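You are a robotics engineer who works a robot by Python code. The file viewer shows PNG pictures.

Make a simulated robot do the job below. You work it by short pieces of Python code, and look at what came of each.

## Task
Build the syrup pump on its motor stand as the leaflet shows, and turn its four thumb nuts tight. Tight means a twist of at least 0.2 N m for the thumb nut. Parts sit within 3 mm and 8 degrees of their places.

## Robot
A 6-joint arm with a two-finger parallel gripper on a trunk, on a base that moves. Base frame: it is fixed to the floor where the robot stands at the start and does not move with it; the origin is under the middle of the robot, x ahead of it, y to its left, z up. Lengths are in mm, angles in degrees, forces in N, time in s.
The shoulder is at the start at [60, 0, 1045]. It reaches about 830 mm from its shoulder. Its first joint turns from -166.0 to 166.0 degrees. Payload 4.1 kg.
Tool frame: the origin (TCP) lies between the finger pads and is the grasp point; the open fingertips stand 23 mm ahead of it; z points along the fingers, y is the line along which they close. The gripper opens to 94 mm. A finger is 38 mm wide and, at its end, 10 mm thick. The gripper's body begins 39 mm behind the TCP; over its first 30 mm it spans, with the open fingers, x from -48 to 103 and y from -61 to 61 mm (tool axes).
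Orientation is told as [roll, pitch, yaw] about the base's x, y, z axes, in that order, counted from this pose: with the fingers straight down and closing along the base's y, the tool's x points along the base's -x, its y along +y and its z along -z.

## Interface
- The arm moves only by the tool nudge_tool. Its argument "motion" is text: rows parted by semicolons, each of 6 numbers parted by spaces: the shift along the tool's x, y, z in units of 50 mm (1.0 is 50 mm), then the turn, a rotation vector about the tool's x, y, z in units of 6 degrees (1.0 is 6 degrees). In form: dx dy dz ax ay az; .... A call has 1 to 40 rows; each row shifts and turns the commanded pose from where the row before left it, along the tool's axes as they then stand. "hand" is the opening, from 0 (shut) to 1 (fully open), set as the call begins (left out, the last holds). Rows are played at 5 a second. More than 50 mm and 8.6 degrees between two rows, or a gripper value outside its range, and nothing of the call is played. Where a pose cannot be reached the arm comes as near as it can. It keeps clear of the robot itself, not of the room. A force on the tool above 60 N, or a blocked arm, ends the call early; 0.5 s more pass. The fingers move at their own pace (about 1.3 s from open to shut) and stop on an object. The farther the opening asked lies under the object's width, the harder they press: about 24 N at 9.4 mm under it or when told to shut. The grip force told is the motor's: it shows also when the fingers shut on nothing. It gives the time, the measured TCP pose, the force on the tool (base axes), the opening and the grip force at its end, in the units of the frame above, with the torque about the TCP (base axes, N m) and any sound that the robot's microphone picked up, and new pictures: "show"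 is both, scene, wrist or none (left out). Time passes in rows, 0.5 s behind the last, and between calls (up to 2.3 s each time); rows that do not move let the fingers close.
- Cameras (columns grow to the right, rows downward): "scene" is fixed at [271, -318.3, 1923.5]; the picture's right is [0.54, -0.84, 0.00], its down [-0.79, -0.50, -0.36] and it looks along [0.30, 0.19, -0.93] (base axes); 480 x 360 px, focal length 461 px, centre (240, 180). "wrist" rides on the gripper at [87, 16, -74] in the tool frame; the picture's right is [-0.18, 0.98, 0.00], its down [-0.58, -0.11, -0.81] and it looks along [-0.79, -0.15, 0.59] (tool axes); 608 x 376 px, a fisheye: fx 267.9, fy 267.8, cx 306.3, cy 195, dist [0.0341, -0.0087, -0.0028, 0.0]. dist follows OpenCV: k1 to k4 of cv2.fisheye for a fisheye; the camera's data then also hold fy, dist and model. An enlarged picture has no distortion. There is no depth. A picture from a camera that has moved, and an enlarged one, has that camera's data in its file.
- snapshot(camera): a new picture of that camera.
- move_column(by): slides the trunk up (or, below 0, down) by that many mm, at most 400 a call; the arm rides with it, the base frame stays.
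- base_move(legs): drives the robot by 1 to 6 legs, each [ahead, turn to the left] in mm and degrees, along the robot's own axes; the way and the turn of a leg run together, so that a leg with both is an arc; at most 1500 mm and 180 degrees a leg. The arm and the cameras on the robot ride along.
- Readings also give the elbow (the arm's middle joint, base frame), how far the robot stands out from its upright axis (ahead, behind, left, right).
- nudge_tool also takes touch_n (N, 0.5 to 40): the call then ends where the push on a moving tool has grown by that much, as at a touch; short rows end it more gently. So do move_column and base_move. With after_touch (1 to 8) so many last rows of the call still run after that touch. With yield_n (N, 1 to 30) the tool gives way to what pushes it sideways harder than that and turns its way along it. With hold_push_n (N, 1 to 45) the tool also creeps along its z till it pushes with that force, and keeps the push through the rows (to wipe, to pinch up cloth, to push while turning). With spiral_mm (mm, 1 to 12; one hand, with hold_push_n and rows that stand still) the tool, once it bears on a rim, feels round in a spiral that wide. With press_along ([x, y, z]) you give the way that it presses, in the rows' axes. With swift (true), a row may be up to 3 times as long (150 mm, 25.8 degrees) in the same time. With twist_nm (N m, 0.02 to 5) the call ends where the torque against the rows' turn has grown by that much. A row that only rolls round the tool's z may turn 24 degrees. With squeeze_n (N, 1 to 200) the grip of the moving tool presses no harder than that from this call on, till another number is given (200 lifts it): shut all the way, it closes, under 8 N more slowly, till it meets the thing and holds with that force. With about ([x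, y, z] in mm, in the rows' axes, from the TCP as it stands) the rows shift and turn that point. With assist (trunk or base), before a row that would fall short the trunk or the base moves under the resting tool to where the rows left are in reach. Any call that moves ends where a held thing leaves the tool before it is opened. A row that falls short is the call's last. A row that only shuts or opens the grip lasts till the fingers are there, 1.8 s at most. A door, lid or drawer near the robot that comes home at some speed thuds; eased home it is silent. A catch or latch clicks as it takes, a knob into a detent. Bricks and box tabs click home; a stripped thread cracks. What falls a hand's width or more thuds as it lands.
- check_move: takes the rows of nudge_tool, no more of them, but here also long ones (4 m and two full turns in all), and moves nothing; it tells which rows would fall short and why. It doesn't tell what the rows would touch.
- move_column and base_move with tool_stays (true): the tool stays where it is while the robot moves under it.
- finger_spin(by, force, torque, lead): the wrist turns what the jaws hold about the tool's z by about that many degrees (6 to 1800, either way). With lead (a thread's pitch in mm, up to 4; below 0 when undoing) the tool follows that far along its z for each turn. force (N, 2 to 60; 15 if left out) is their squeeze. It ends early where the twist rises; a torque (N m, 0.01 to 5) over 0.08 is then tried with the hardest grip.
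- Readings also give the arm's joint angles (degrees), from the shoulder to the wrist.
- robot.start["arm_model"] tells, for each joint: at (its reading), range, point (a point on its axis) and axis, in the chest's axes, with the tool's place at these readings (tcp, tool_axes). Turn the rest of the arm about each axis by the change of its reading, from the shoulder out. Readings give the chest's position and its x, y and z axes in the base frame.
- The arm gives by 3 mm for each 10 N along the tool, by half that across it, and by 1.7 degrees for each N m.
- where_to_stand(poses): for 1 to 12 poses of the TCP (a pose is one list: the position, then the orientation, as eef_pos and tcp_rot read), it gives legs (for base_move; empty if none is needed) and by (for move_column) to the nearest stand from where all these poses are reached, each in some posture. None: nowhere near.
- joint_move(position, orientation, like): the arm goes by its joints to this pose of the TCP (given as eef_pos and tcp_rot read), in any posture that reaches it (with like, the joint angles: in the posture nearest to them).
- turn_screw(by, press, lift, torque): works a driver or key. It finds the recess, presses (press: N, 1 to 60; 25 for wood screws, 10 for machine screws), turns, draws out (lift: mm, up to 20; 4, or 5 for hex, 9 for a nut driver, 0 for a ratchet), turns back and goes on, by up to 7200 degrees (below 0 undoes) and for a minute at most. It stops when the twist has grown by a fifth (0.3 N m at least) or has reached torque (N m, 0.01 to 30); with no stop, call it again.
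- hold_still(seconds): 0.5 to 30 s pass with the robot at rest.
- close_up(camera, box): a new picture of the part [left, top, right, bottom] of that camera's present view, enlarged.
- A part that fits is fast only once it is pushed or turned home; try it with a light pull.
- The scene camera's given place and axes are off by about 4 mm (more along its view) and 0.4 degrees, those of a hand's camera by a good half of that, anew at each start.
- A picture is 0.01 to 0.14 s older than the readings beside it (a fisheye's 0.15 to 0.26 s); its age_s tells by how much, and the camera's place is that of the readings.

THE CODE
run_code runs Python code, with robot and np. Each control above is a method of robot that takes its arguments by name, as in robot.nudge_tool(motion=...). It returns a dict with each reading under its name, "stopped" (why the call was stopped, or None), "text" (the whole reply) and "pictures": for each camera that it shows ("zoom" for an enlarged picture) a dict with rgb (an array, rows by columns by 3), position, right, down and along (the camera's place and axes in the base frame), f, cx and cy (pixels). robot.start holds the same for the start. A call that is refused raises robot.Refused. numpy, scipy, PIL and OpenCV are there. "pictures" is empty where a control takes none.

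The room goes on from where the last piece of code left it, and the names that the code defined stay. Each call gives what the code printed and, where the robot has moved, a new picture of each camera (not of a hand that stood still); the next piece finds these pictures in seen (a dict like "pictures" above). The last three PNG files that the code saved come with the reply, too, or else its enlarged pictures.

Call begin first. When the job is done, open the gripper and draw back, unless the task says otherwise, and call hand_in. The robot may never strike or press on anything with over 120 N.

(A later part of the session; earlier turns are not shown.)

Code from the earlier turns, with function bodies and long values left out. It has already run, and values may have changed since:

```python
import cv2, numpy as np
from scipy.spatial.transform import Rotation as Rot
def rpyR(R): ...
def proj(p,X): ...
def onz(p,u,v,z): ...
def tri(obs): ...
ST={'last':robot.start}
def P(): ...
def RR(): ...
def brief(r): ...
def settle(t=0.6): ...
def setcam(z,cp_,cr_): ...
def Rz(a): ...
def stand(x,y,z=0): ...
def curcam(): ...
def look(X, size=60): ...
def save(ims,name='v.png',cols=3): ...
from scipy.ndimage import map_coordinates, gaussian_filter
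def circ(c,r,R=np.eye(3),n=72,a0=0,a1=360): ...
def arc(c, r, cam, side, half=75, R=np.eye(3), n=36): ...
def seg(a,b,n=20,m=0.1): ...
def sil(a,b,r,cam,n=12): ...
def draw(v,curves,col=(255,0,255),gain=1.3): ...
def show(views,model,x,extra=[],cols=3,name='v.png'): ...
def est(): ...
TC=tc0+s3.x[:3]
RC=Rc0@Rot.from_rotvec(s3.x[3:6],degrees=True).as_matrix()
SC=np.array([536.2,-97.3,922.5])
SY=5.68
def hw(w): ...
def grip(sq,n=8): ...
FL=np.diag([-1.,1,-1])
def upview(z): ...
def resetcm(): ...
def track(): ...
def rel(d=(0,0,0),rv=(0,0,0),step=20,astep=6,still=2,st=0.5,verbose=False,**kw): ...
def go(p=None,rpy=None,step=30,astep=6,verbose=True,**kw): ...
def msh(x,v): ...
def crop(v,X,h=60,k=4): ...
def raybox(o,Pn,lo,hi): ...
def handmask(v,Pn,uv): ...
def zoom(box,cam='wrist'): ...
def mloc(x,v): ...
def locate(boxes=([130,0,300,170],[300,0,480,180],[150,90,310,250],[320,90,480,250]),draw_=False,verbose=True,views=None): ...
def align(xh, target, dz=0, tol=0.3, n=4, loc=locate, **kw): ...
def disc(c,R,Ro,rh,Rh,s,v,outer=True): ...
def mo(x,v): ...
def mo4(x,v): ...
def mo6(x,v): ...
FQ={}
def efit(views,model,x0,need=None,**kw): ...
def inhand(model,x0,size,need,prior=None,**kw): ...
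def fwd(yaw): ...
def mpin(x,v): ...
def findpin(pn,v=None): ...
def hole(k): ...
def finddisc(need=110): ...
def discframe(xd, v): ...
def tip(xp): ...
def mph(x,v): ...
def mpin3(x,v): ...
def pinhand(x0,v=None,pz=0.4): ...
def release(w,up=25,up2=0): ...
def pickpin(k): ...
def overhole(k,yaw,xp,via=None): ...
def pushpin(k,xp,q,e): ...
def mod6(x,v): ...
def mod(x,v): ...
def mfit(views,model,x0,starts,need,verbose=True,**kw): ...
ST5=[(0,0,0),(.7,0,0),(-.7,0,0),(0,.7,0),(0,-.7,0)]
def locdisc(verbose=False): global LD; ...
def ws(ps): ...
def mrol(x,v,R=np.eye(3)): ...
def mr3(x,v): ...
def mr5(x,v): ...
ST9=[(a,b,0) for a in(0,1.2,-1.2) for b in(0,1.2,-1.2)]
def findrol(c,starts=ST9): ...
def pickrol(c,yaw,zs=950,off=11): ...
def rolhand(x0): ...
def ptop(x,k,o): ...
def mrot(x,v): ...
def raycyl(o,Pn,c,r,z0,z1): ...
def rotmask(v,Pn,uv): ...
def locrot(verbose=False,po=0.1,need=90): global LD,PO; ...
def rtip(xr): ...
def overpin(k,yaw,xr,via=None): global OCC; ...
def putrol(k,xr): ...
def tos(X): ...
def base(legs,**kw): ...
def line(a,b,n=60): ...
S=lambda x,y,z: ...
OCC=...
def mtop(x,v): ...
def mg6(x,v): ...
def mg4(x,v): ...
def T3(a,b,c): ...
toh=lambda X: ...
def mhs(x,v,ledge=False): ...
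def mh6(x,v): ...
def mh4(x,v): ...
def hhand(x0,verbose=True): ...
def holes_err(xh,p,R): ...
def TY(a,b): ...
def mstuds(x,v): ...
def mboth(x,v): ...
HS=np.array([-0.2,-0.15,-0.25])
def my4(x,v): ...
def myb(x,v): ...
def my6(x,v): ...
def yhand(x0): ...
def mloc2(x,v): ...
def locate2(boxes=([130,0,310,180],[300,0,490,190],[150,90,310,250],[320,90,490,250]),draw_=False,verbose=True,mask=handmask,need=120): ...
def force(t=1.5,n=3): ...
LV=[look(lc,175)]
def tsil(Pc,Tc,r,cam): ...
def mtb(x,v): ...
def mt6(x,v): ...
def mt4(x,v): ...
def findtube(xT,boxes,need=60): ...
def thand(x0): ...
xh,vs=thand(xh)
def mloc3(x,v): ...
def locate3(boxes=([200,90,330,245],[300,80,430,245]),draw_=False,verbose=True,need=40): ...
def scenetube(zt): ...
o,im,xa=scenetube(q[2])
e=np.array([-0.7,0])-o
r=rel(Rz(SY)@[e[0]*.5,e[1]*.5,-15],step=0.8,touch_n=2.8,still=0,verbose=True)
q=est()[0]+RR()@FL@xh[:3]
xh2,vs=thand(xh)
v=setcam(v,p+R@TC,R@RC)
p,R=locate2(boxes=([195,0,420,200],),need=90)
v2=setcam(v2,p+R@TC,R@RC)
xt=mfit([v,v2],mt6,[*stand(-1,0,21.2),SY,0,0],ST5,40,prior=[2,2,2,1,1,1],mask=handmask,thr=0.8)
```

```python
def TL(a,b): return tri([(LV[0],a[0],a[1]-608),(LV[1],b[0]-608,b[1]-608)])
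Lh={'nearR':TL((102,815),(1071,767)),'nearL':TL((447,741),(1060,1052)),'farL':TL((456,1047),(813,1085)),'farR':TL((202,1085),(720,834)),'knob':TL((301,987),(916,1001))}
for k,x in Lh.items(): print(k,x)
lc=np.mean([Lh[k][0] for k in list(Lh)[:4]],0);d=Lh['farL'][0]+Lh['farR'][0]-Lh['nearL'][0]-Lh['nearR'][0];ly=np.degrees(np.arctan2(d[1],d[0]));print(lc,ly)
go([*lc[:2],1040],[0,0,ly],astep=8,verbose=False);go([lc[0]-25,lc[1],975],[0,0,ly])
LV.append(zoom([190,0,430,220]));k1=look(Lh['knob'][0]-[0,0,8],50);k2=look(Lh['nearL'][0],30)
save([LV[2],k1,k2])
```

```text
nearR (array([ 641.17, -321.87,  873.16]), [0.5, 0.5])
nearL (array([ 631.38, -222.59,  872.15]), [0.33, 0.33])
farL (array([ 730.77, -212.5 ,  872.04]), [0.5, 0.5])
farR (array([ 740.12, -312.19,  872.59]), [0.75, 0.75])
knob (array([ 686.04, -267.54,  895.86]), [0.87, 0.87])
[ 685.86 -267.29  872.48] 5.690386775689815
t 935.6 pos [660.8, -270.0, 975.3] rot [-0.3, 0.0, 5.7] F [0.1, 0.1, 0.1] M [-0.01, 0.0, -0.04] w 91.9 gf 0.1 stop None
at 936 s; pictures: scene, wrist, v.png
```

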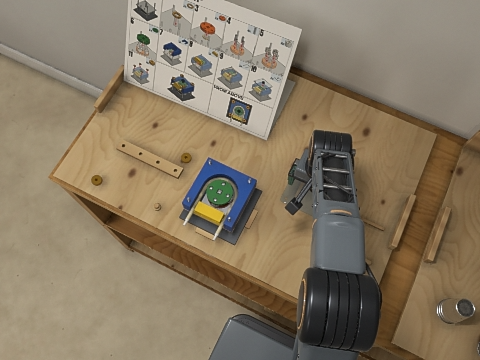

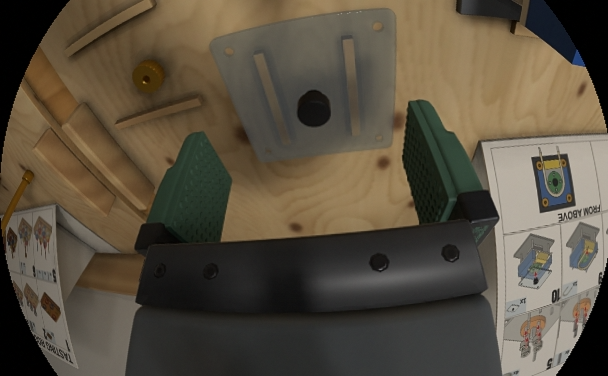

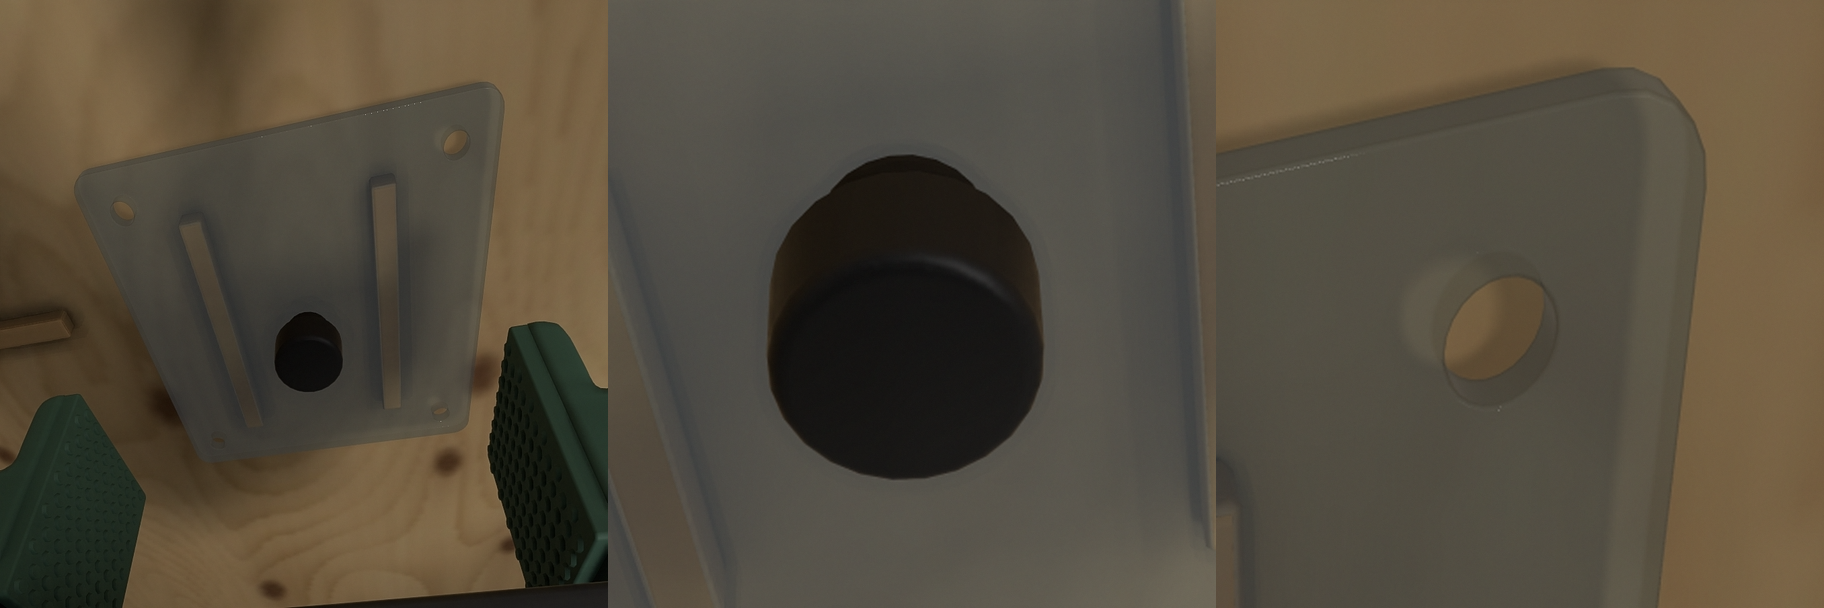

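```python
def mld(x,v):
    R=Rot.from_euler('xyz',[x[4],x[5],x[3]],degrees=True).as_matrix();c=np.array(x[:3]);h,t,rh,rk,hk=x[6:11] if len(x)>6 else LDm
    W=lambda *p:c+R@np.array(p,float);cl=R.T@(v['position']-c);cs=[]
    for n in[(1,0),(-1,0),(0,1),(0,-1)]:
        z=-t if np.dot(cl[:2],n)>61 else 0;n=np.array(n);s=np.array([-n[1],n[0]])
        cs.append(seg(W(*(h*n-54*s),z),W(*(h*n+54*s),z),30,0))
    for i in(1,-1):
        for j in(1,-1): cs+=[arc(W(i*50,j*50,0),rh,v,1,50,R,10),arc(W(i*50,j*50,-t),rh,v,-1,50,R,10)]
    cs+=sil(W(0,0,hk-2),W(0,0,hk-10),rk,v,8)+[arc(W(0,0,hk-.4),rk-.4,v,-1,60,R,20)]
    return cs
ims=[]
for v in LV:
    f=lambda x,v:mld(np.r_[x[:4],0,0,x[4:]],v)
    x=efit([v],f,[lc[0],lc[1],874,ly,62,4,3.6,11,22],prior=[3,3,1,2,1,.5,.5,1,2],mask=handmask,thr=0.6,search=(1.5,1,.5,.3));ims.append(draw(v,f(x,v),gain=1.6))
save(ims)
```

```text
fit [ 686.53 -267.08  873.9     5.72   62.06    4.05    3.35   11.74   21.16] n 236 med 0.017 inl 0.98
fit [ 685.44 -267.03  873.53    5.66   62.04    4.14    3.41   11.79   21.09] n 236 med 0.022 inl 0.99
fit [ 686.01 -267.75  874.65    5.67   62.03    4.16    3.4    11.76   20.98] n 236 med 0.023 inl 0.99
at 936 s; pictures: v.png
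```

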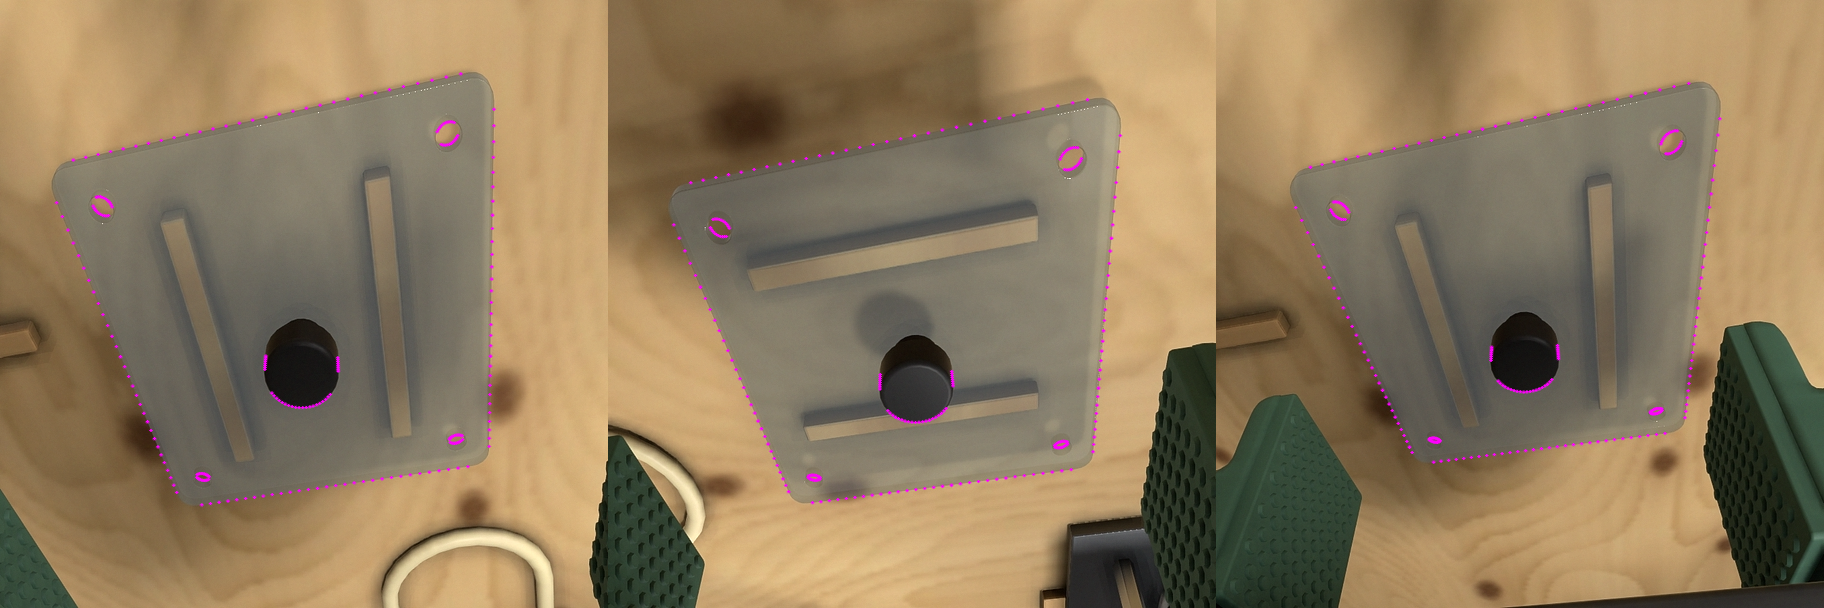

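```python
LDm=(62.04,4.1,3.39,11.76,21.05)
def ml6(x,v): return mld(np.r_[x[:6],LDm],v)
def ml4(x,v): return ml6(np.r_[x[:4],0,0],v)
xL=np.array([686,-267.3,874,5.68]);LBx=([140,0,320,180],[290,0,480,180],[215,100,400,240])
go([xL[0],xL[1],930],[0,0,xL[3]],hand=hw(36),step=15)
vs=[zoom(b) for b in LBx];x=mfit(vs,ml4,xL,ST5,120,prior=[3,3,.6,2],mask=handmask,thr=0.6);d=x[:3]-vs[0]['tp2'];print(d)
r=rel([d[0],d[1],d[2]+29],step=3,touch_n=3);track();assert not r['stopped']
def lhand(x0):
    vs=[upview(zoom(b)) for b in LBx]
    return mfit(vs,ml6,x0,[(0,0,0),(.8,0,0),(-.8,0,0)],100,prior=[2,2,2,2,2,2],mask=handmask,thr=0.6),vs
xh,vs=lhand([0,0,-29,0,0,0])
r=grip(20);assert 21<r['gripper_width']<25
rel([0,0,20],step=3);xh,vs=lhand(xh);show(vs,ml6,xh)
```

```text
t 938.0 pos [686.5, -268.3, 929.8] rot [-0.1, 0.1, 5.7] F [0.5, 0.3, 0.2] M [0.0, 0.03, -0.02] w 36.1 gf 0.1 stop None
best [ 686.34 -267.55  874.57    5.65] {'n': 269, 'med': 0.026, 'inl': 0.97}
[ -0.11   0.86 -54.99]
best [ -0.13  -1.17 -29.    -0.06   0.18  -0.25] {'n': 184, 'med': 0.029, 'inl': 0.96}
t 943.1 pos [686.0, -265.0, 903.3] rot [-0.1, 0.1, 5.8] F [0.9, 0.3, -0.1] M [-0.03, 0.04, 0.02] w 22.3 gf 19.3 stop None
best [ -0.14   0.21 -28.97  -0.08   0.09  -0.2 ] {'n': 175, 'med': 0.023, 'inl': 0.98}
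at 946 s; pictures: scene, wrist, v.png
```

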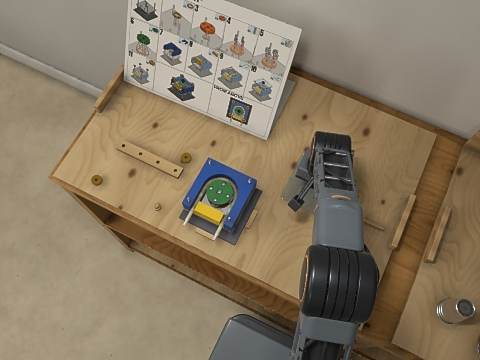

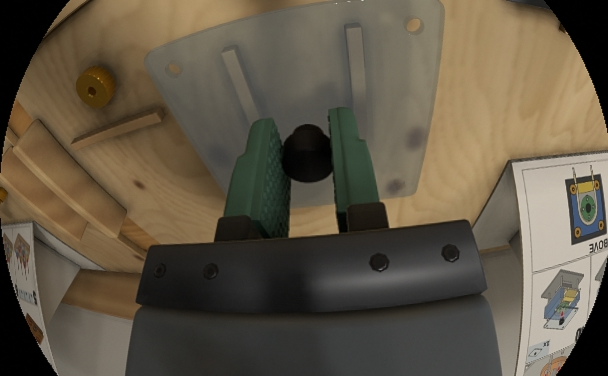

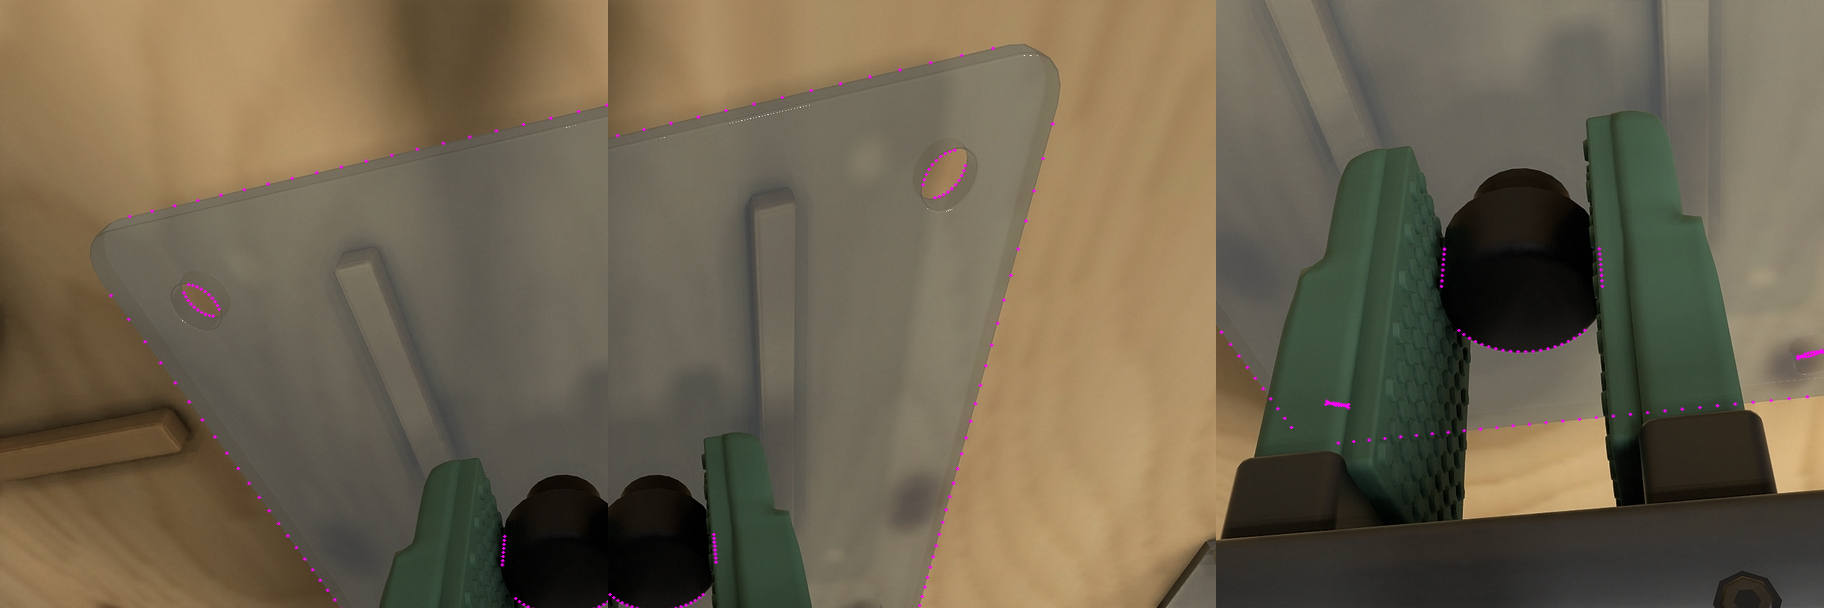

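```python
go([*P()[:2],1035],step=12,verbose=False)
t=SC-Rz(SY)@xh[:3];go([t[0],t[1],1035],[0,0,SY-xh[3]],step=15,verbose=False);go([t[0],t[1],1020],step=6)
xh,vs=lhand(xh)
p,R=locate2(boxes=LBx,draw_=True,need=100)
def lid_err(xh,p,R):
    Rh=Rot.from_euler('xyz',[xh[4],xh[5],xh[3]],degrees=True).as_matrix()
    return np.array([tos(p+R@FL@(xh[:3]+Rh@[i*50,j*50,-4.1]))-[i*50,j*50,0] for i,j in[(-1,-1),(-1,1),(1,-1),(1,1)]])
print(lid_err(xh,p,R))
```

```text
t 954.8 pos [536.9, -97.3, 1020.0] rot [-0.1, 0.1, 5.8] F [-0.3, 0.3, -1.1] M [-0.02, 0.01, -0.02] w 22.3 gf 18.9 stop None
best [ -0.13   0.2  -28.95  -0.08   0.12  -0.19] {'n': 172, 'med': 0.021, 'inl': 0.89}
best [ 0.22 -0.27 -0.03  0.09  0.04 -0.1 ] {'n': 289, 'med': 0.071, 'inl': 0.7}
[[ -0.06   0.36 986.94]
 [ -0.28   0.36 986.74]
 [ -0.06   0.59 987.08]
 [ -0.28   0.59 986.88]]
at 955 s; pictures: scene, wrist, v.png
```

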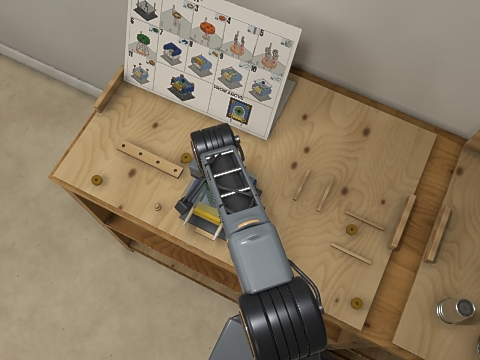

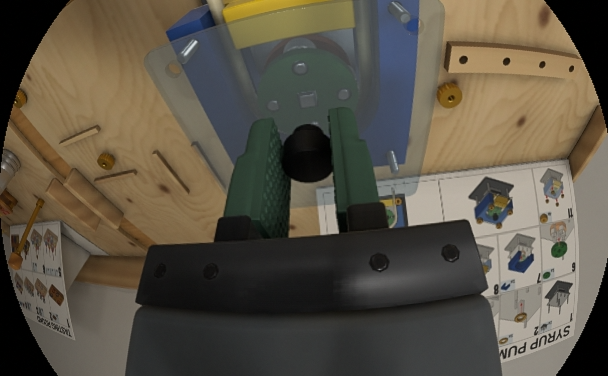

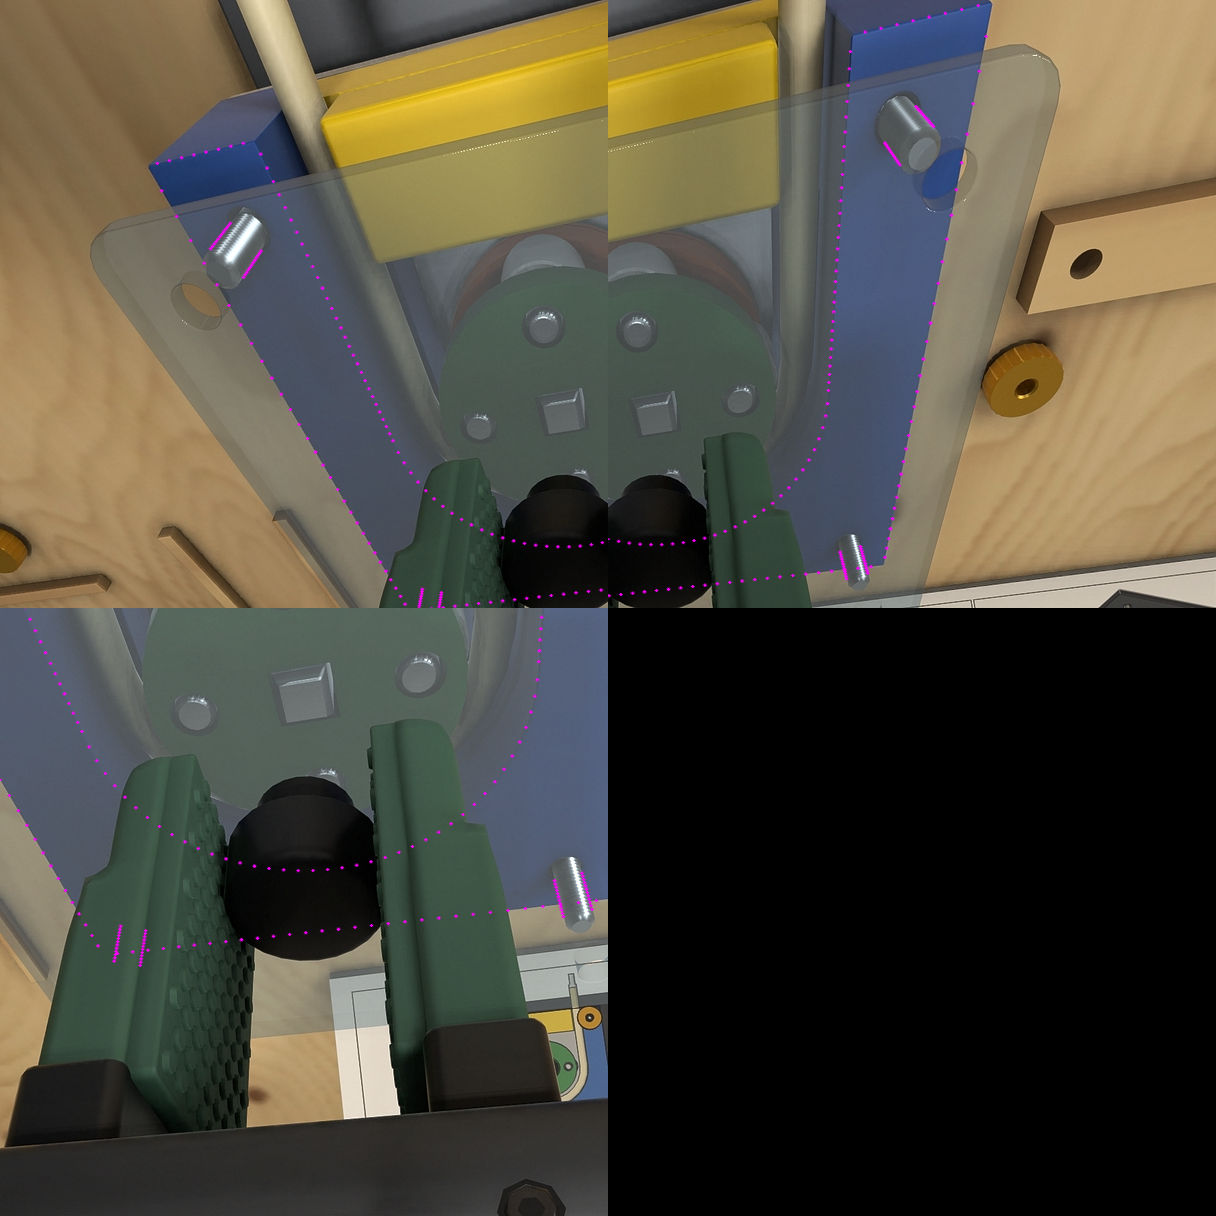

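```python
def mboth2(x,v):
    global HS
    h0=HS;HS=x[6:9];cs=mloc2(x[:6],v);HS=h0;return cs
vs=[zoom(b) for b in LBx]
xb=efit(vs,mboth2,np.r_[np.zeros(6),HS],prior=[.6,.6,.6,.05,.05,.05,1,1,1],mask=handmask,search=(1.2,.6,.3),thr=0.8);HS=xb[6:9].copy()
hb=xh[:3]-[0,0,4.1]
q,e=align(hb,SC,dz=-6,tol=0.3,loc=locate2,boxes=LBx,need=100)
p,R=locate2(boxes=LBx,need=100);E=lid_err(xh,p,R);print(E)
assert np.linalg.norm(E[:,:2],axis=1).max()<0.9
r=rel([e[0]*.5,e[1]*.5,-22],step=0.8,touch_n=4,still=0,verbose=True);brief(settle(1))
print('lid bottom',est()[0][2]+hb[2])
save([zoom(b) for b in LBx])
```

```text
fit [ 0.18 -0.25 -0.05 -0.02  0.03  0.   -0.12  0.   -0.4 ] n 283 med 0.055 inl 0.68
held at [536.   -96.82 986.93] err [ 0.2  -0.48] rpy [-0.12  0.1   5.78]
held at [536.6  -97.34 981.41] err [-0.4   0.04] rpy [-0.1   0.12  5.78]
held at [535.75 -97.4  981.14] err [0.45 0.1 ] rpy [-0.14  0.11  5.78]
held at [535.76 -97.39 981.18] err [0.44 0.09] rpy [-0.14  0.12  5.78]
held at [536.6  -96.72 980.76] err [-0.4  -0.58] rpy [-0.09  0.1   5.79]
best [-0.42 -0.01 -0.61  0.03 -0.01  0.  ] {'n': 272, 'med': 0.046, 'inl': 0.77}
[[  0.5    0.51 980.67]
 [  0.44   0.51 980.71]
 [  0.5    0.57 980.81]
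 [  0.44   0.57 980.85]]
t 965.9 pos [536.8, -99.1, 995.2] rot [-0.1, 0.0, 5.8] F [0.3, 0.2, 0.0] M [0.05, 0.0, 0.01] w 22.3 gf 18.8 stop stopped in row 27: the force on the tool changed by as much as was asked; the commanded pose now lies on the row's line, as far along as the tool got
t 967.4 pos [536.8, -99.1, 995.2] rot [-0.1, 0.1, 5.7] F [-1.2, 0.0, 0.9] M [0.07, 0.04, 0.01] w 22.3 gf 18.8 stop None
lid bottom 962.290004435151
at 967 s; pictures: scene, wrist, v.png
```

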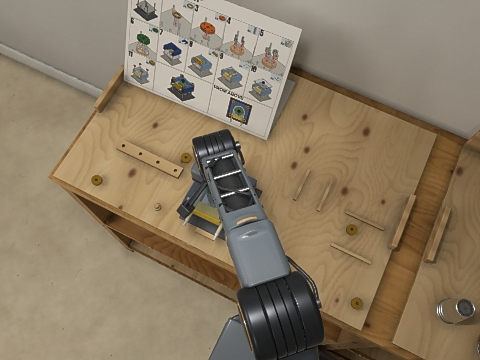

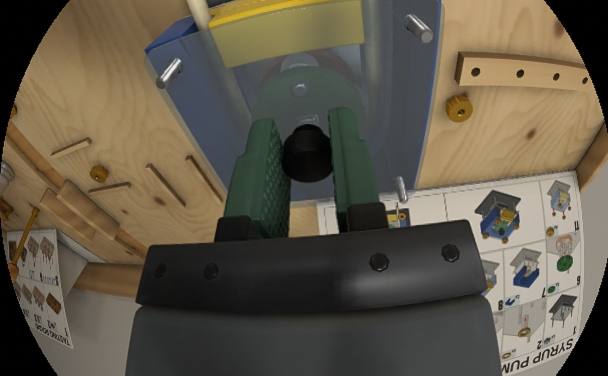

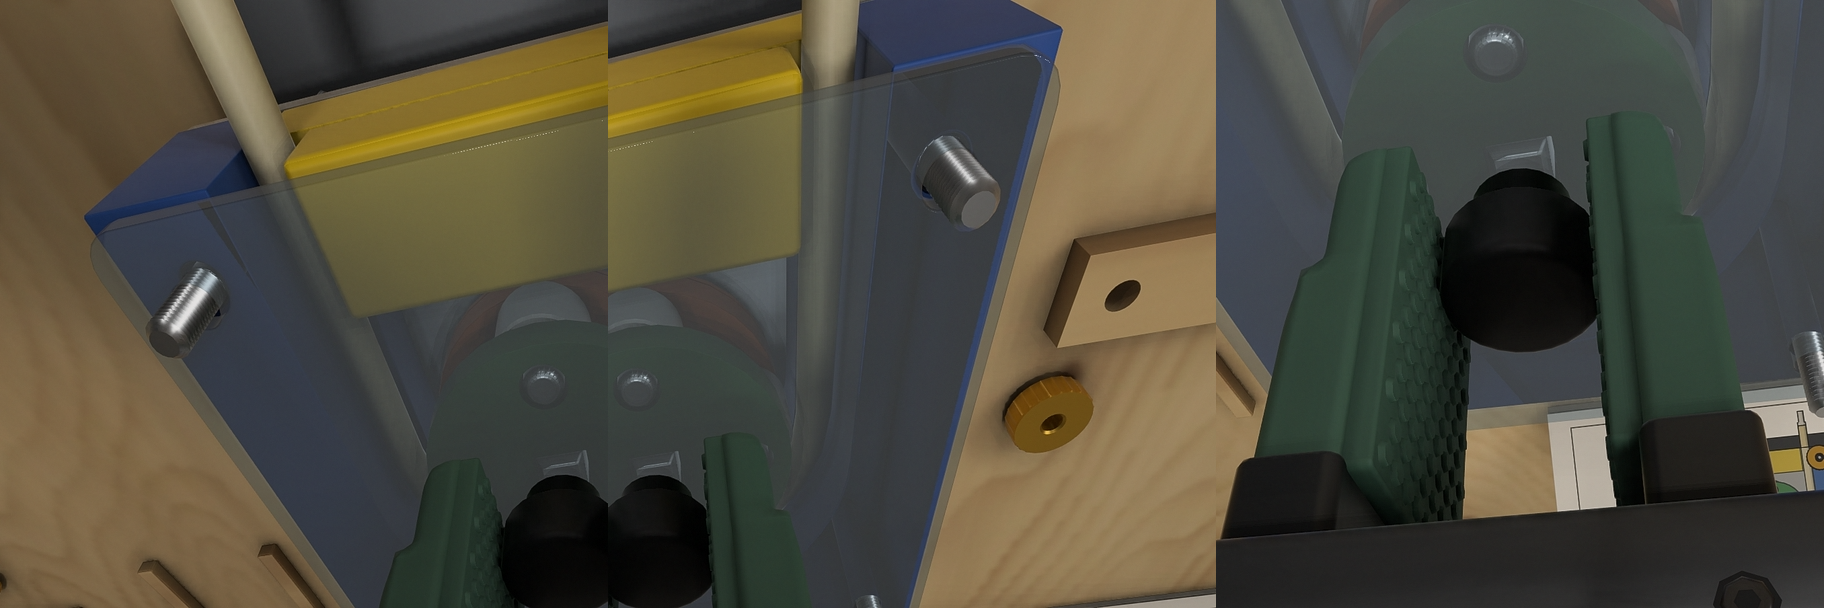

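```python
release(34,up=30);go([SC[0],SC[1],1050],[0,0,SY],hand=1,verbose=False)
LDP=np.zeros(3)
def mloc4(x,v):
    dR=Rot.from_rotvec(x[3:6],degrees=True).as_matrix();o=v['tp2']
    W=lambda a,b,z=0:o+dR@(stand(a,b,z)-o)+x[:3];cs=[]
    for i in(1,-1):
        for j in(1,-1):
            if (i,j) not in NUTS: cs+=sil(W(i*50,j*50,46),W(i*50,j*50,53.5),2.95,v,12)
    e=Rot.from_matrix(dR@Rz(SY+LDP[2])).as_euler('xyz',degrees=True)
    m=mld(np.r_[W(LDP[0],LDP[1],43.7),e[2],e[0],e[1],LDm],v)
    return cs+m[:4]+m[-3:]
NUTS=[]
def mboth4(x,v):
    global LDP
    h0=LDP;LDP=x[6:9];cs=mloc4(x[:6],v);LDP=h0;return cs
AX=[];B4=([150,0,320,170],[290,0,470,170])
for yaw in(SY,SY-90,SY,SY+90,SY+180,SY+90,SY):
    go(None,[0,0,yaw],astep=8,verbose=False)
    vs=[zoom(b) for b in B4]
    x=mfit(vs,mboth4,np.r_[np.zeros(6),LDP],[(0,0,0),(0,0,.7),(0,0,-.7)],80,prior=[.6,.6,.6,.05,.05,.05,.5,.5,.5],mask=handmask,search=(1.2,.6,.3),thr=0.7,verbose=False)
    p=vs[0]['tp2']-x[:3];AX.append((yaw,p,vs[0]['tp2'],vs[0]['tR2'],x[6:9]));print(yaw,p,vs[0]['tp2'],rpyR(vs[0]['tR2']),x[6:9],ST['last']['joint angles'],FQ)
show(vs,mboth4,x)
```

```text
5.68 [ 535.74  -96.66 1049.84] [ 536.13  -96.97 1050.05] [-0.02 -0.01  5.61] [ 0.68 -0.04  0.01] [-44.1, 22.3, 0.0, 89.8, 0.0, 67.9, 44.8] {'n': 283, 'med': 0.035, 'inl': 0.84}
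-84.32 [ 534.53  -97.26 1049.55] [ 534.72  -97.74 1049.86] [ -0.11  -0.12 -84.32] [ 0.61 -0.07 -0.04] [-44.0, 22.4, 0.0, 89.7, 0.0, 68.1, 134.6] {'n': 282, 'med': 0.047, 'inl': 0.83}
5.68 [ 535.86  -96.35 1050.22] [ 535.64  -96.74 1050.08] [0.02 0.27 5.29] [ 0.69 -0.04  0.01] [-44.0, 22.4, 0.0, 89.5, 0.2, 68.2, 45.0] {'n': 286, 'med': 0.036, 'inl': 0.85}
95.68 [ 535.42  -95.56 1050.05] [ 535.87  -96.66 1050.26] [ 0.15 -0.23 95.41] [ 0.57  0.19 -0.05] [-43.9, 22.3, 0.0, 89.7, 0.3, 68.0, -45.3] {'n': 276, 'med': 0.032, 'inl': 0.78}
185.68 [ 534.87  -96.94 1049.77] [ 535.52  -96.96 1049.09] [  -0.06   -0.16 -174.53] [0.55 0.01 0.09] [-43.9, 22.3, 0.0, 89.8, 0.2, 68.0, -135.3] {'n': 269, 'med': 0.044, 'inl': 0.81}
95.68 [ 535.19  -96.04 1050.38] [ 536.16  -96.45 1050.71] [-0.2  -0.06 95.75] [0.63 0.13 0.02] [-44.0, 22.1, 0.0, 89.9, -0.1, 67.8, -45.4] {'n': 277, 'med': 0.028, 'inl': 0.84}
5.68 [ 535.23  -96.79 1050.53] [ 535.55  -96.28 1050.72] [ 0.01 -0.29  5.64] [ 0.68 -0.04  0.03] [-44.2, 22.1, 0.0, 89.9, -0.2, 67.8, 44.9] {'n': 282, 'med': 0.032, 'inl': 0.85}
at 995 s; pictures: scene, wrist, v.png
```

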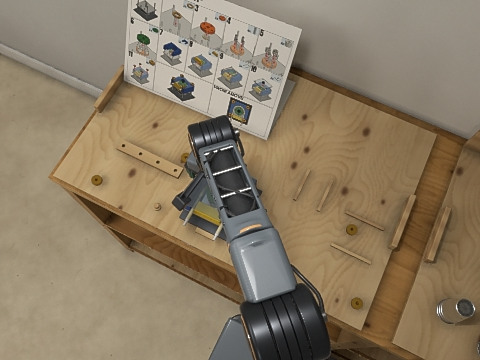

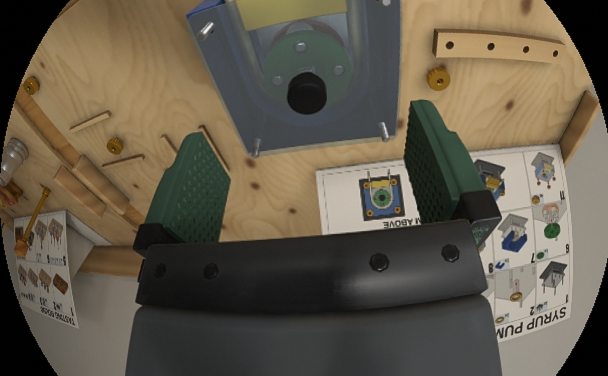

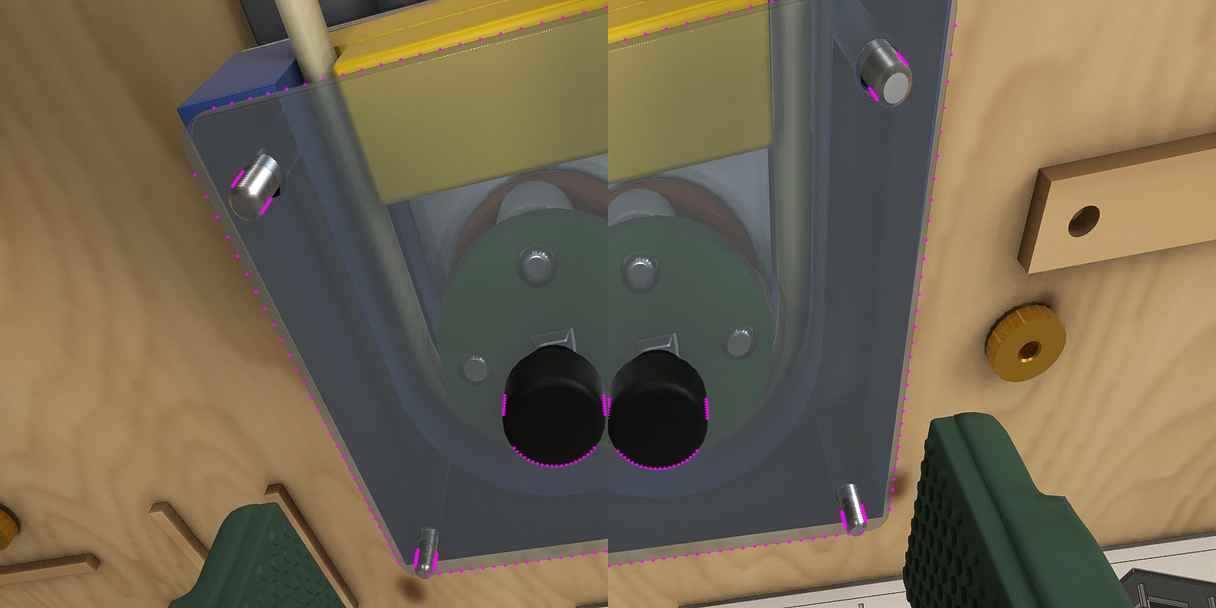

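```python
LDP=np.array([0.6,0.03,0.0]);AXO=np.array([-0.4,0.18])
go([*stand(-75,-50)[:2],1005],[0,0,SY],verbose=False);st_=look(stand(-50,-50,50),22)
nD=np.array([505.5,-478,872.])
go([*P()[:2],1040],verbose=False);go([510,-400,1040],verbose=False);go([515,-470,960],[0,0,-60],astep=8,hand=hw(40))
NV=[look(nD-[0,0,4],45)]
go([500,-478,925],[0,0,SY],astep=8);NV.append(look(nD-[0,0,4],45))
save([draw(st_,[],gain=1.5)]+NV)
```

```text
t 1003.8 pos [513.9, -470.0, 960.2] rot [0.0, 0.3, -60.3] F [0.4, 0.2, -0.6] M [0.01, -0.02, 0.01] w 40.3 gf 0.0 stop None
t 1006.6 pos [499.3, -479.1, 924.3] rot [0.2, 0.1, 5.3] F [-0.4, 0.0, 0.4] M [-0.03, 0.0, -0.01] w 40.3 gf 0.0 stop None
at 1007 s; pictures: scene, wrist, v.png
```

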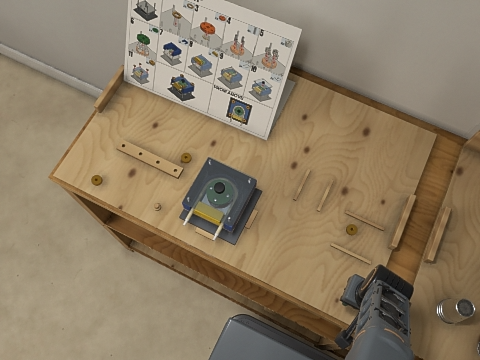

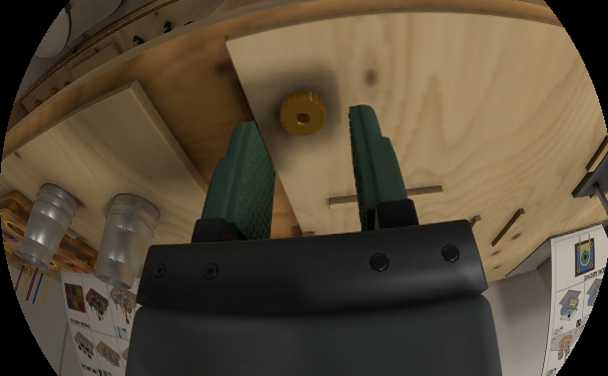

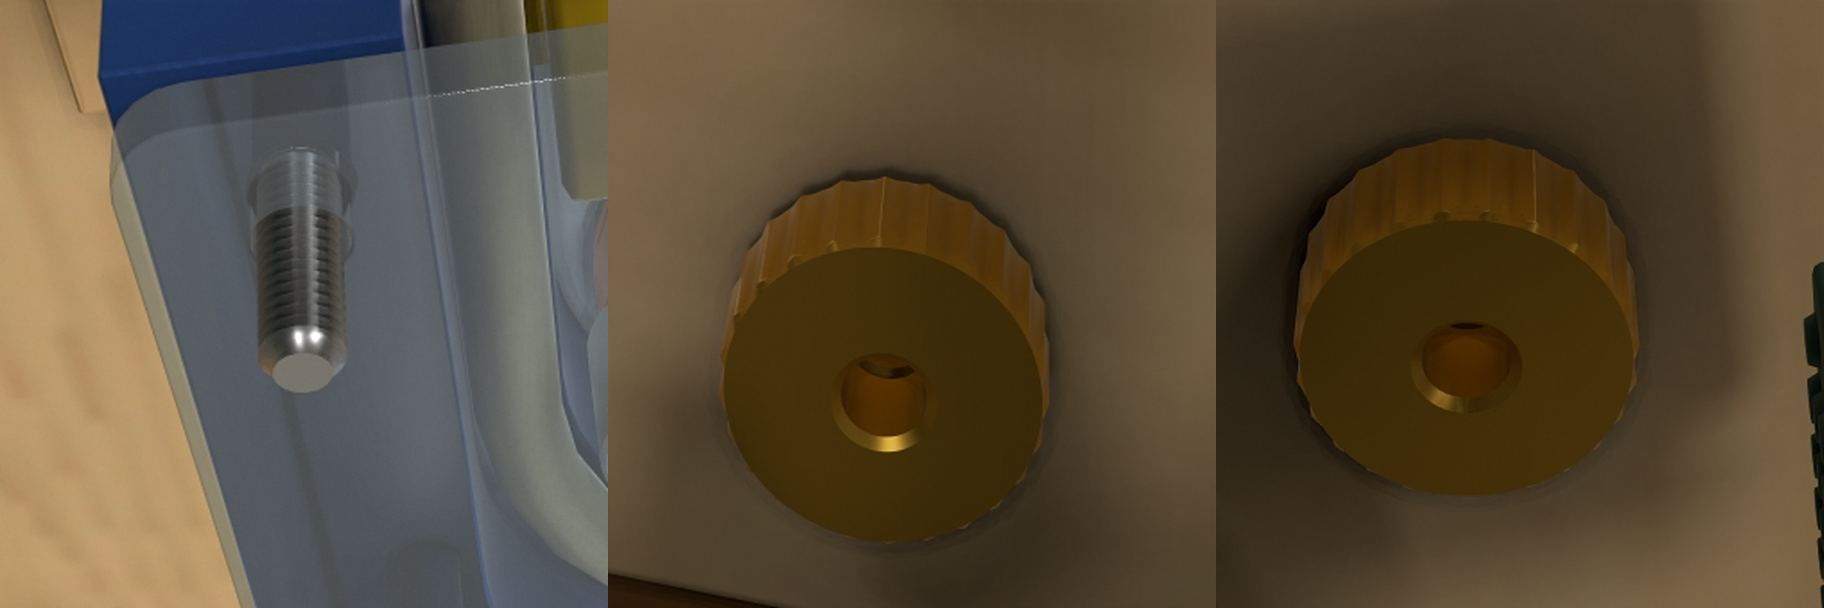

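```python
c,e=tri([(NV[0],884-608,402),(NV[1],1466-1216,366)]);print(c,e)
def mnut(x,v,R=np.eye(3)):
    c=np.array(x[:3]);rt,rc,ro,H=x[3:7];ax=R[:,2]
    return [circ(c,rt,R,72),circ(c,rc,R,36),arc(c-(H-.4)*ax,ro,v,1,60,R,40)]
ims=[]
for v,px in[(NV[0],(276,402)),(NV[1],(250,366))]:
    f=lambda x,v:mnut(np.r_[x[0],x[1],862+x[5],x[2:]],v);c_=onz(v,*px,c[2])
    x=efit([v],f,[c_[0],c_[1],12.5,4.1,12.9,c[2]-862],search=(1,.5,.25,.15),thr=0.4);ims.append(draw(v,f(x,v),gain=2))
zs=np.arange(40,55,0.05);cs=stand(-50,-50,0);dv=st_['position']-cs;dv[2]=0;dv/=np.linalg.norm(dv)
uv=proj(st_,cs+2.9*dv+np.c_[0*zs,0*zs,zs]);g=map_coordinates(st_['rgb'].mean(-1),[uv[:,1],uv[:,0]+8],order=1);g=g-gaussian_filter(g,15)
sp=[(abs((g*np.exp(2j*np.pi*zs/p_)).sum()),round(p_,2)) for p_ in np.arange(0.6,1.8,0.02)];print(sorted(sp)[-3:])
print('stud tip',onz(st_,303,373,978.8),stand(-50,-50))
save(ims)
```

```text
[ 503.49 -481.48  875.29] [0.27, 0.27]
fit [ 503.2  -480.92   12.57    4.22   11.59   13.96] n 142 med 0.013 inl 0.95
fit [ 504.86 -481.8    12.72    4.27   13.14   11.98] n 148 med 0.012 inl 0.93
[(np.float64(93.1574481790834), np.float64(1.18)), (np.float64(113.55125862571643), np.float64(1.0)), (np.float64(116.05111889807104), np.float64(0.98))]
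stud tip [ 492.37 -152.14  978.8 ] [ 491.39 -152.    922.5 ]
at 1007 s; pictures: v.png
```

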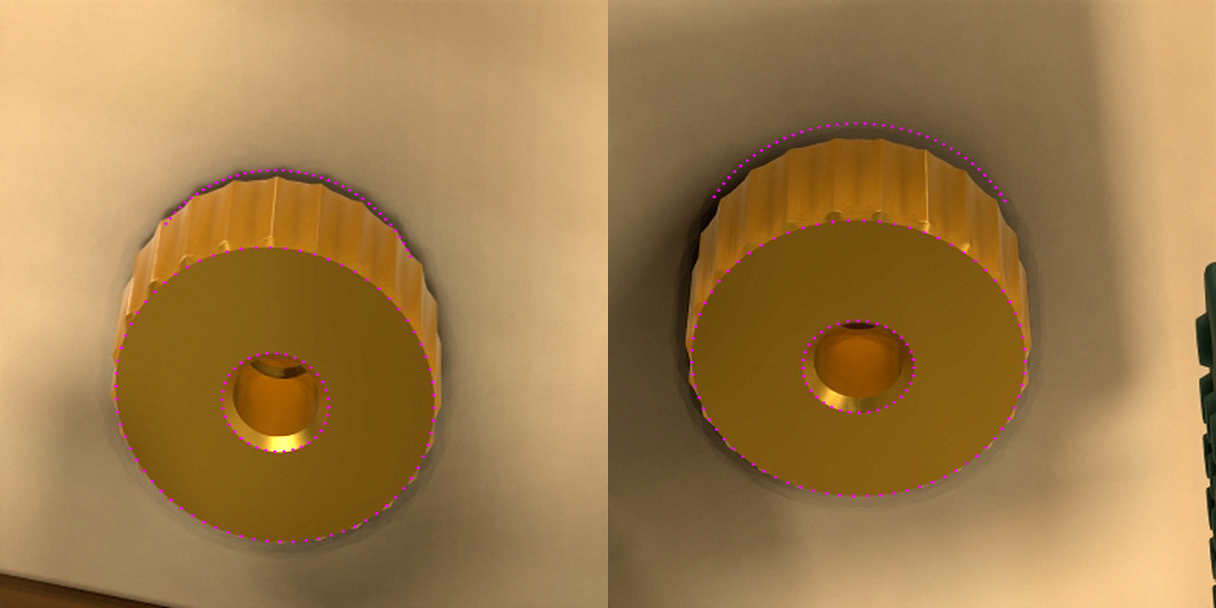

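```python
ND=(12.64,4.24,12.95,10.0)
def mn3(x,v): return mnut(np.r_[x[:3],ND],v)
def mn5(x,v): return mnut(np.r_[x[:3],ND],v,Rot.from_euler('xy',x[3:5],degrees=True).as_matrix())
def findnut(c,starts=ST9):
    v=look(c-[0,0,4],46)
    x=mfit([v],mn3,[c[0],c[1],875],starts,80,prior=[3,3,0.5],search=(1.2,0.6,0.3,0.15),thr=0.4,mask=handmask)
    return x,v
def nuthand(x0):
    v=upview(look(P()+RR()@FL@(np.array(x0[:3])-[0,0,4]),46))
    x=mfit([v],mn5,[x0[0],0.18,x0[2],0,0],[(0,0,0),(.7,0,0),(-.7,0,0)],60,prior=[2,0.2,0.5,0.5,1],search=(1.0,0.5,0.3,0.15),thr=0.4,mask=handmask)
    return x,v
def picknut(c,yaw,starts=ST9):
    off=Rz(yaw)@[AXO[0],AXO[1],0];t=c-off
    go([t[0],t[1],912],[0,0,yaw],hand=hw(38),verbose=False,step=20)
    x,v=findnut(c,starts);d=x-off-v['tp2']
    rel([d[0],d[1],-9],step=5);track()
    x,v=findnut(x,ST5);d=x-off-v['tp2'];print(d)
    r=rel([d[0],d[1],d[2]+14.3],step=3,touch_n=3);track()
    if r['stopped']: raise RuntimeError('touch')
    for i in range(5):
        x,v=findnut(x,ST5);o=Rz(yaw).T@(x-v['tp2']);print(o)
        if abs(o[0]-AXO[0])<0.25: break
        if i<4: rel(Rz(yaw)@[o[0]-AXO[0],o[1]-AXO[1],0])
    if abs(o[1])>1.5 or abs(o[0]-AXO[0])>0.7: raise RuntimeError('off')
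    r=grip(15)
    if not 23<r['gripper_width']<27.5: raise RuntimeError('grip')
    r=rel([0,0,20],step=5)
    return nuthand([o[0],0.18,o[2],0,0])
xn,v=picknut(np.array([504,-481.5,875.]),SY);show([v],mn5,xn)
```

```text
best [ 503.96 -480.61  875.11] {'n': 148, 'med': 0.013, 'inl': 0.99}
best [ 504.1  -480.75  875.21] {'n': 148, 'med': 0.015, 'inl': 0.98}
[ -0.21   0.09 -28.35]
best [ 504.78 -479.75  875.25] {'n': 147, 'med': 0.021, 'inl': 0.97}
[ -0.54  -0.33 -13.28]
t 1014.3 pos [506.0, -480.0, 888.2] rot [-0.1, 0.0, 5.5] F [0.4, 0.7, 0.5] M [0.0, 0.03, 0.0] w 25.0 gf 12.9 stop None
best [ -0.52   0.05 -13.26   0.14   0.23] {'n': 130, 'med': 0.02, 'inl': 0.98}
at 1016 s; pictures: scene, wrist, v.png
```

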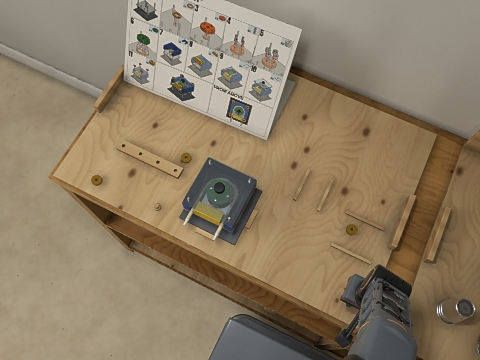

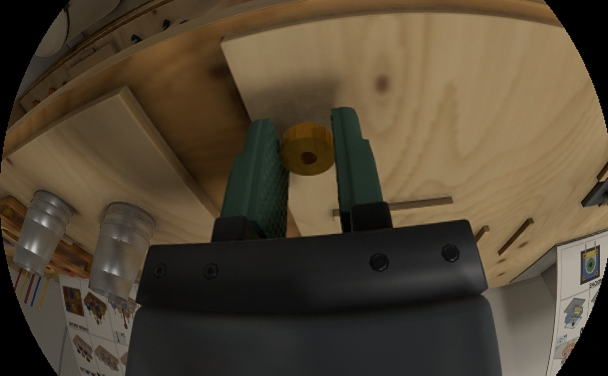

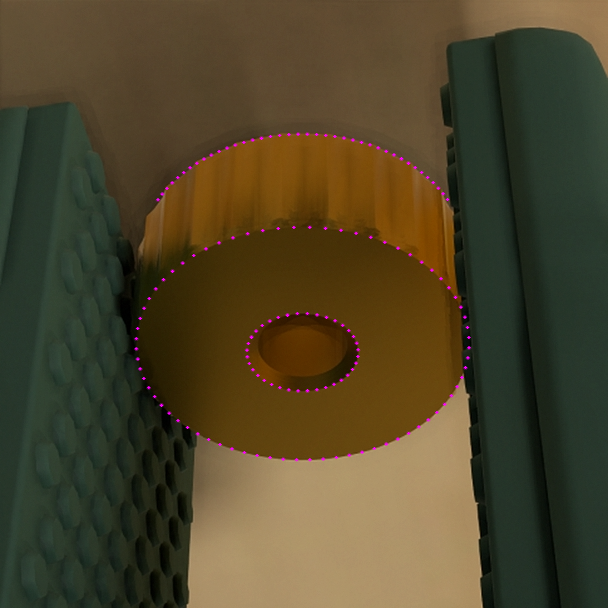

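```python
def nutmask(v,Pn,uv):
    ok=handmask(v,Pn,uv);o=v['position']
    ok&=~raycyl(o,Pn,SC,11.3,975,986.5)
    for i,j in NUTS: ok&=~raycyl(o,Pn,stand(i*50,j*50),13.3,969,980)
    for c,r,h in OCC:
        w=v['tp2']+v['tR2']@FL@np.array(c);ok&=~raycyl(o,Pn,w,r+0.4,w[2]-h,w[2])
    return ok
def locate4(verbose=True,draw_=False,need=70):
    c=curcam();U=proj(c,np.array([stand(a,b,44) for a in(-62,0,62) for b in(-62,0,62)]))
    cand=[[215,30,395,210]]
    if U[:,0].min()<215: cand.append([60,10,270,220])
    if U[:,0].max()>395: cand.append([350,10,560,220])
    vs=[zoom(b) for b in cand]
    x=mfit(vs,mloc4,np.zeros(6),[(0,0,0),(0,0,.8),(0,0,-.8),(.7,0,0),(-.7,0,0)],need,search=(1.5,0.8,0.5,0.3),prior=[0.6,0.6,0.6,0.05,0.05,0.05],mask=nutmask,verbose=verbose,thr=0.7)
    if draw_: show(vs,mloc4,x)
    dR=Rot.from_rotvec(x[3:6],degrees=True).as_matrix()
    return vs[0]['tp2']-dR.T@x[:3],dR.T@vs[0]['tR2']
def ntip(xn): return np.array(xn[:3])-[0,0,13]
def overstud(ij,xn,yaws):
    global OCC
    s=stand(ij[0]*50,ij[1]*50)
    go([*P()[:2],1035],verbose=False)
    for yaw in yaws:
        t=s-Rz(yaw)@ntip(xn);go([t[0],t[1],1035],[0,0,yaw],astep=8,verbose=False)
    go([t[0],t[1],978.8+8-ntip(xn)[2]],step=10)
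    xn,v=nuthand(xn);OCC=[(xn[:3],13,10)]
    q,e=align(ntip(xn),s,dz=-5.5,tol=0.35,loc=locate4)
    return xn,q,e
xn,q,e=overstud((-1,-1),xn,[SY+90,SY+180]);locate4(draw_=True);print(ST['last']['joint angles'])
```

```text
t 1026.5 pos [490.8, -152.9, 1013.1] rot [0.0, 0.1, -174.6] F [-0.4, 0.1, -1.4] M [0.0, 0.01, 0.0] w 25.0 gf 13.2 stop None
best [ -0.47   0.03 -13.33   0.09   0.22] {'n': 131, 'med': 0.012, 'inl': 0.98}
held at [ 490.07 -152.06  986.38] err [1.32 0.06] rpy [  -0.07    0.08 -174.61]
held at [ 491.52 -152.1   981.26] err [-0.13  0.1 ] rpy [  -0.      0.06 -174.63]
best [ 0.27 -0.68  0.59 -0.01 -0.    0.02] {'n': 226, 'med': 0.086, 'inl': 0.69}
[-43.7, 13.2, 0.0, 110.3, -0.1, 56.5, -135.3]
at 1028 s; pictures: scene, wrist, v.png
```

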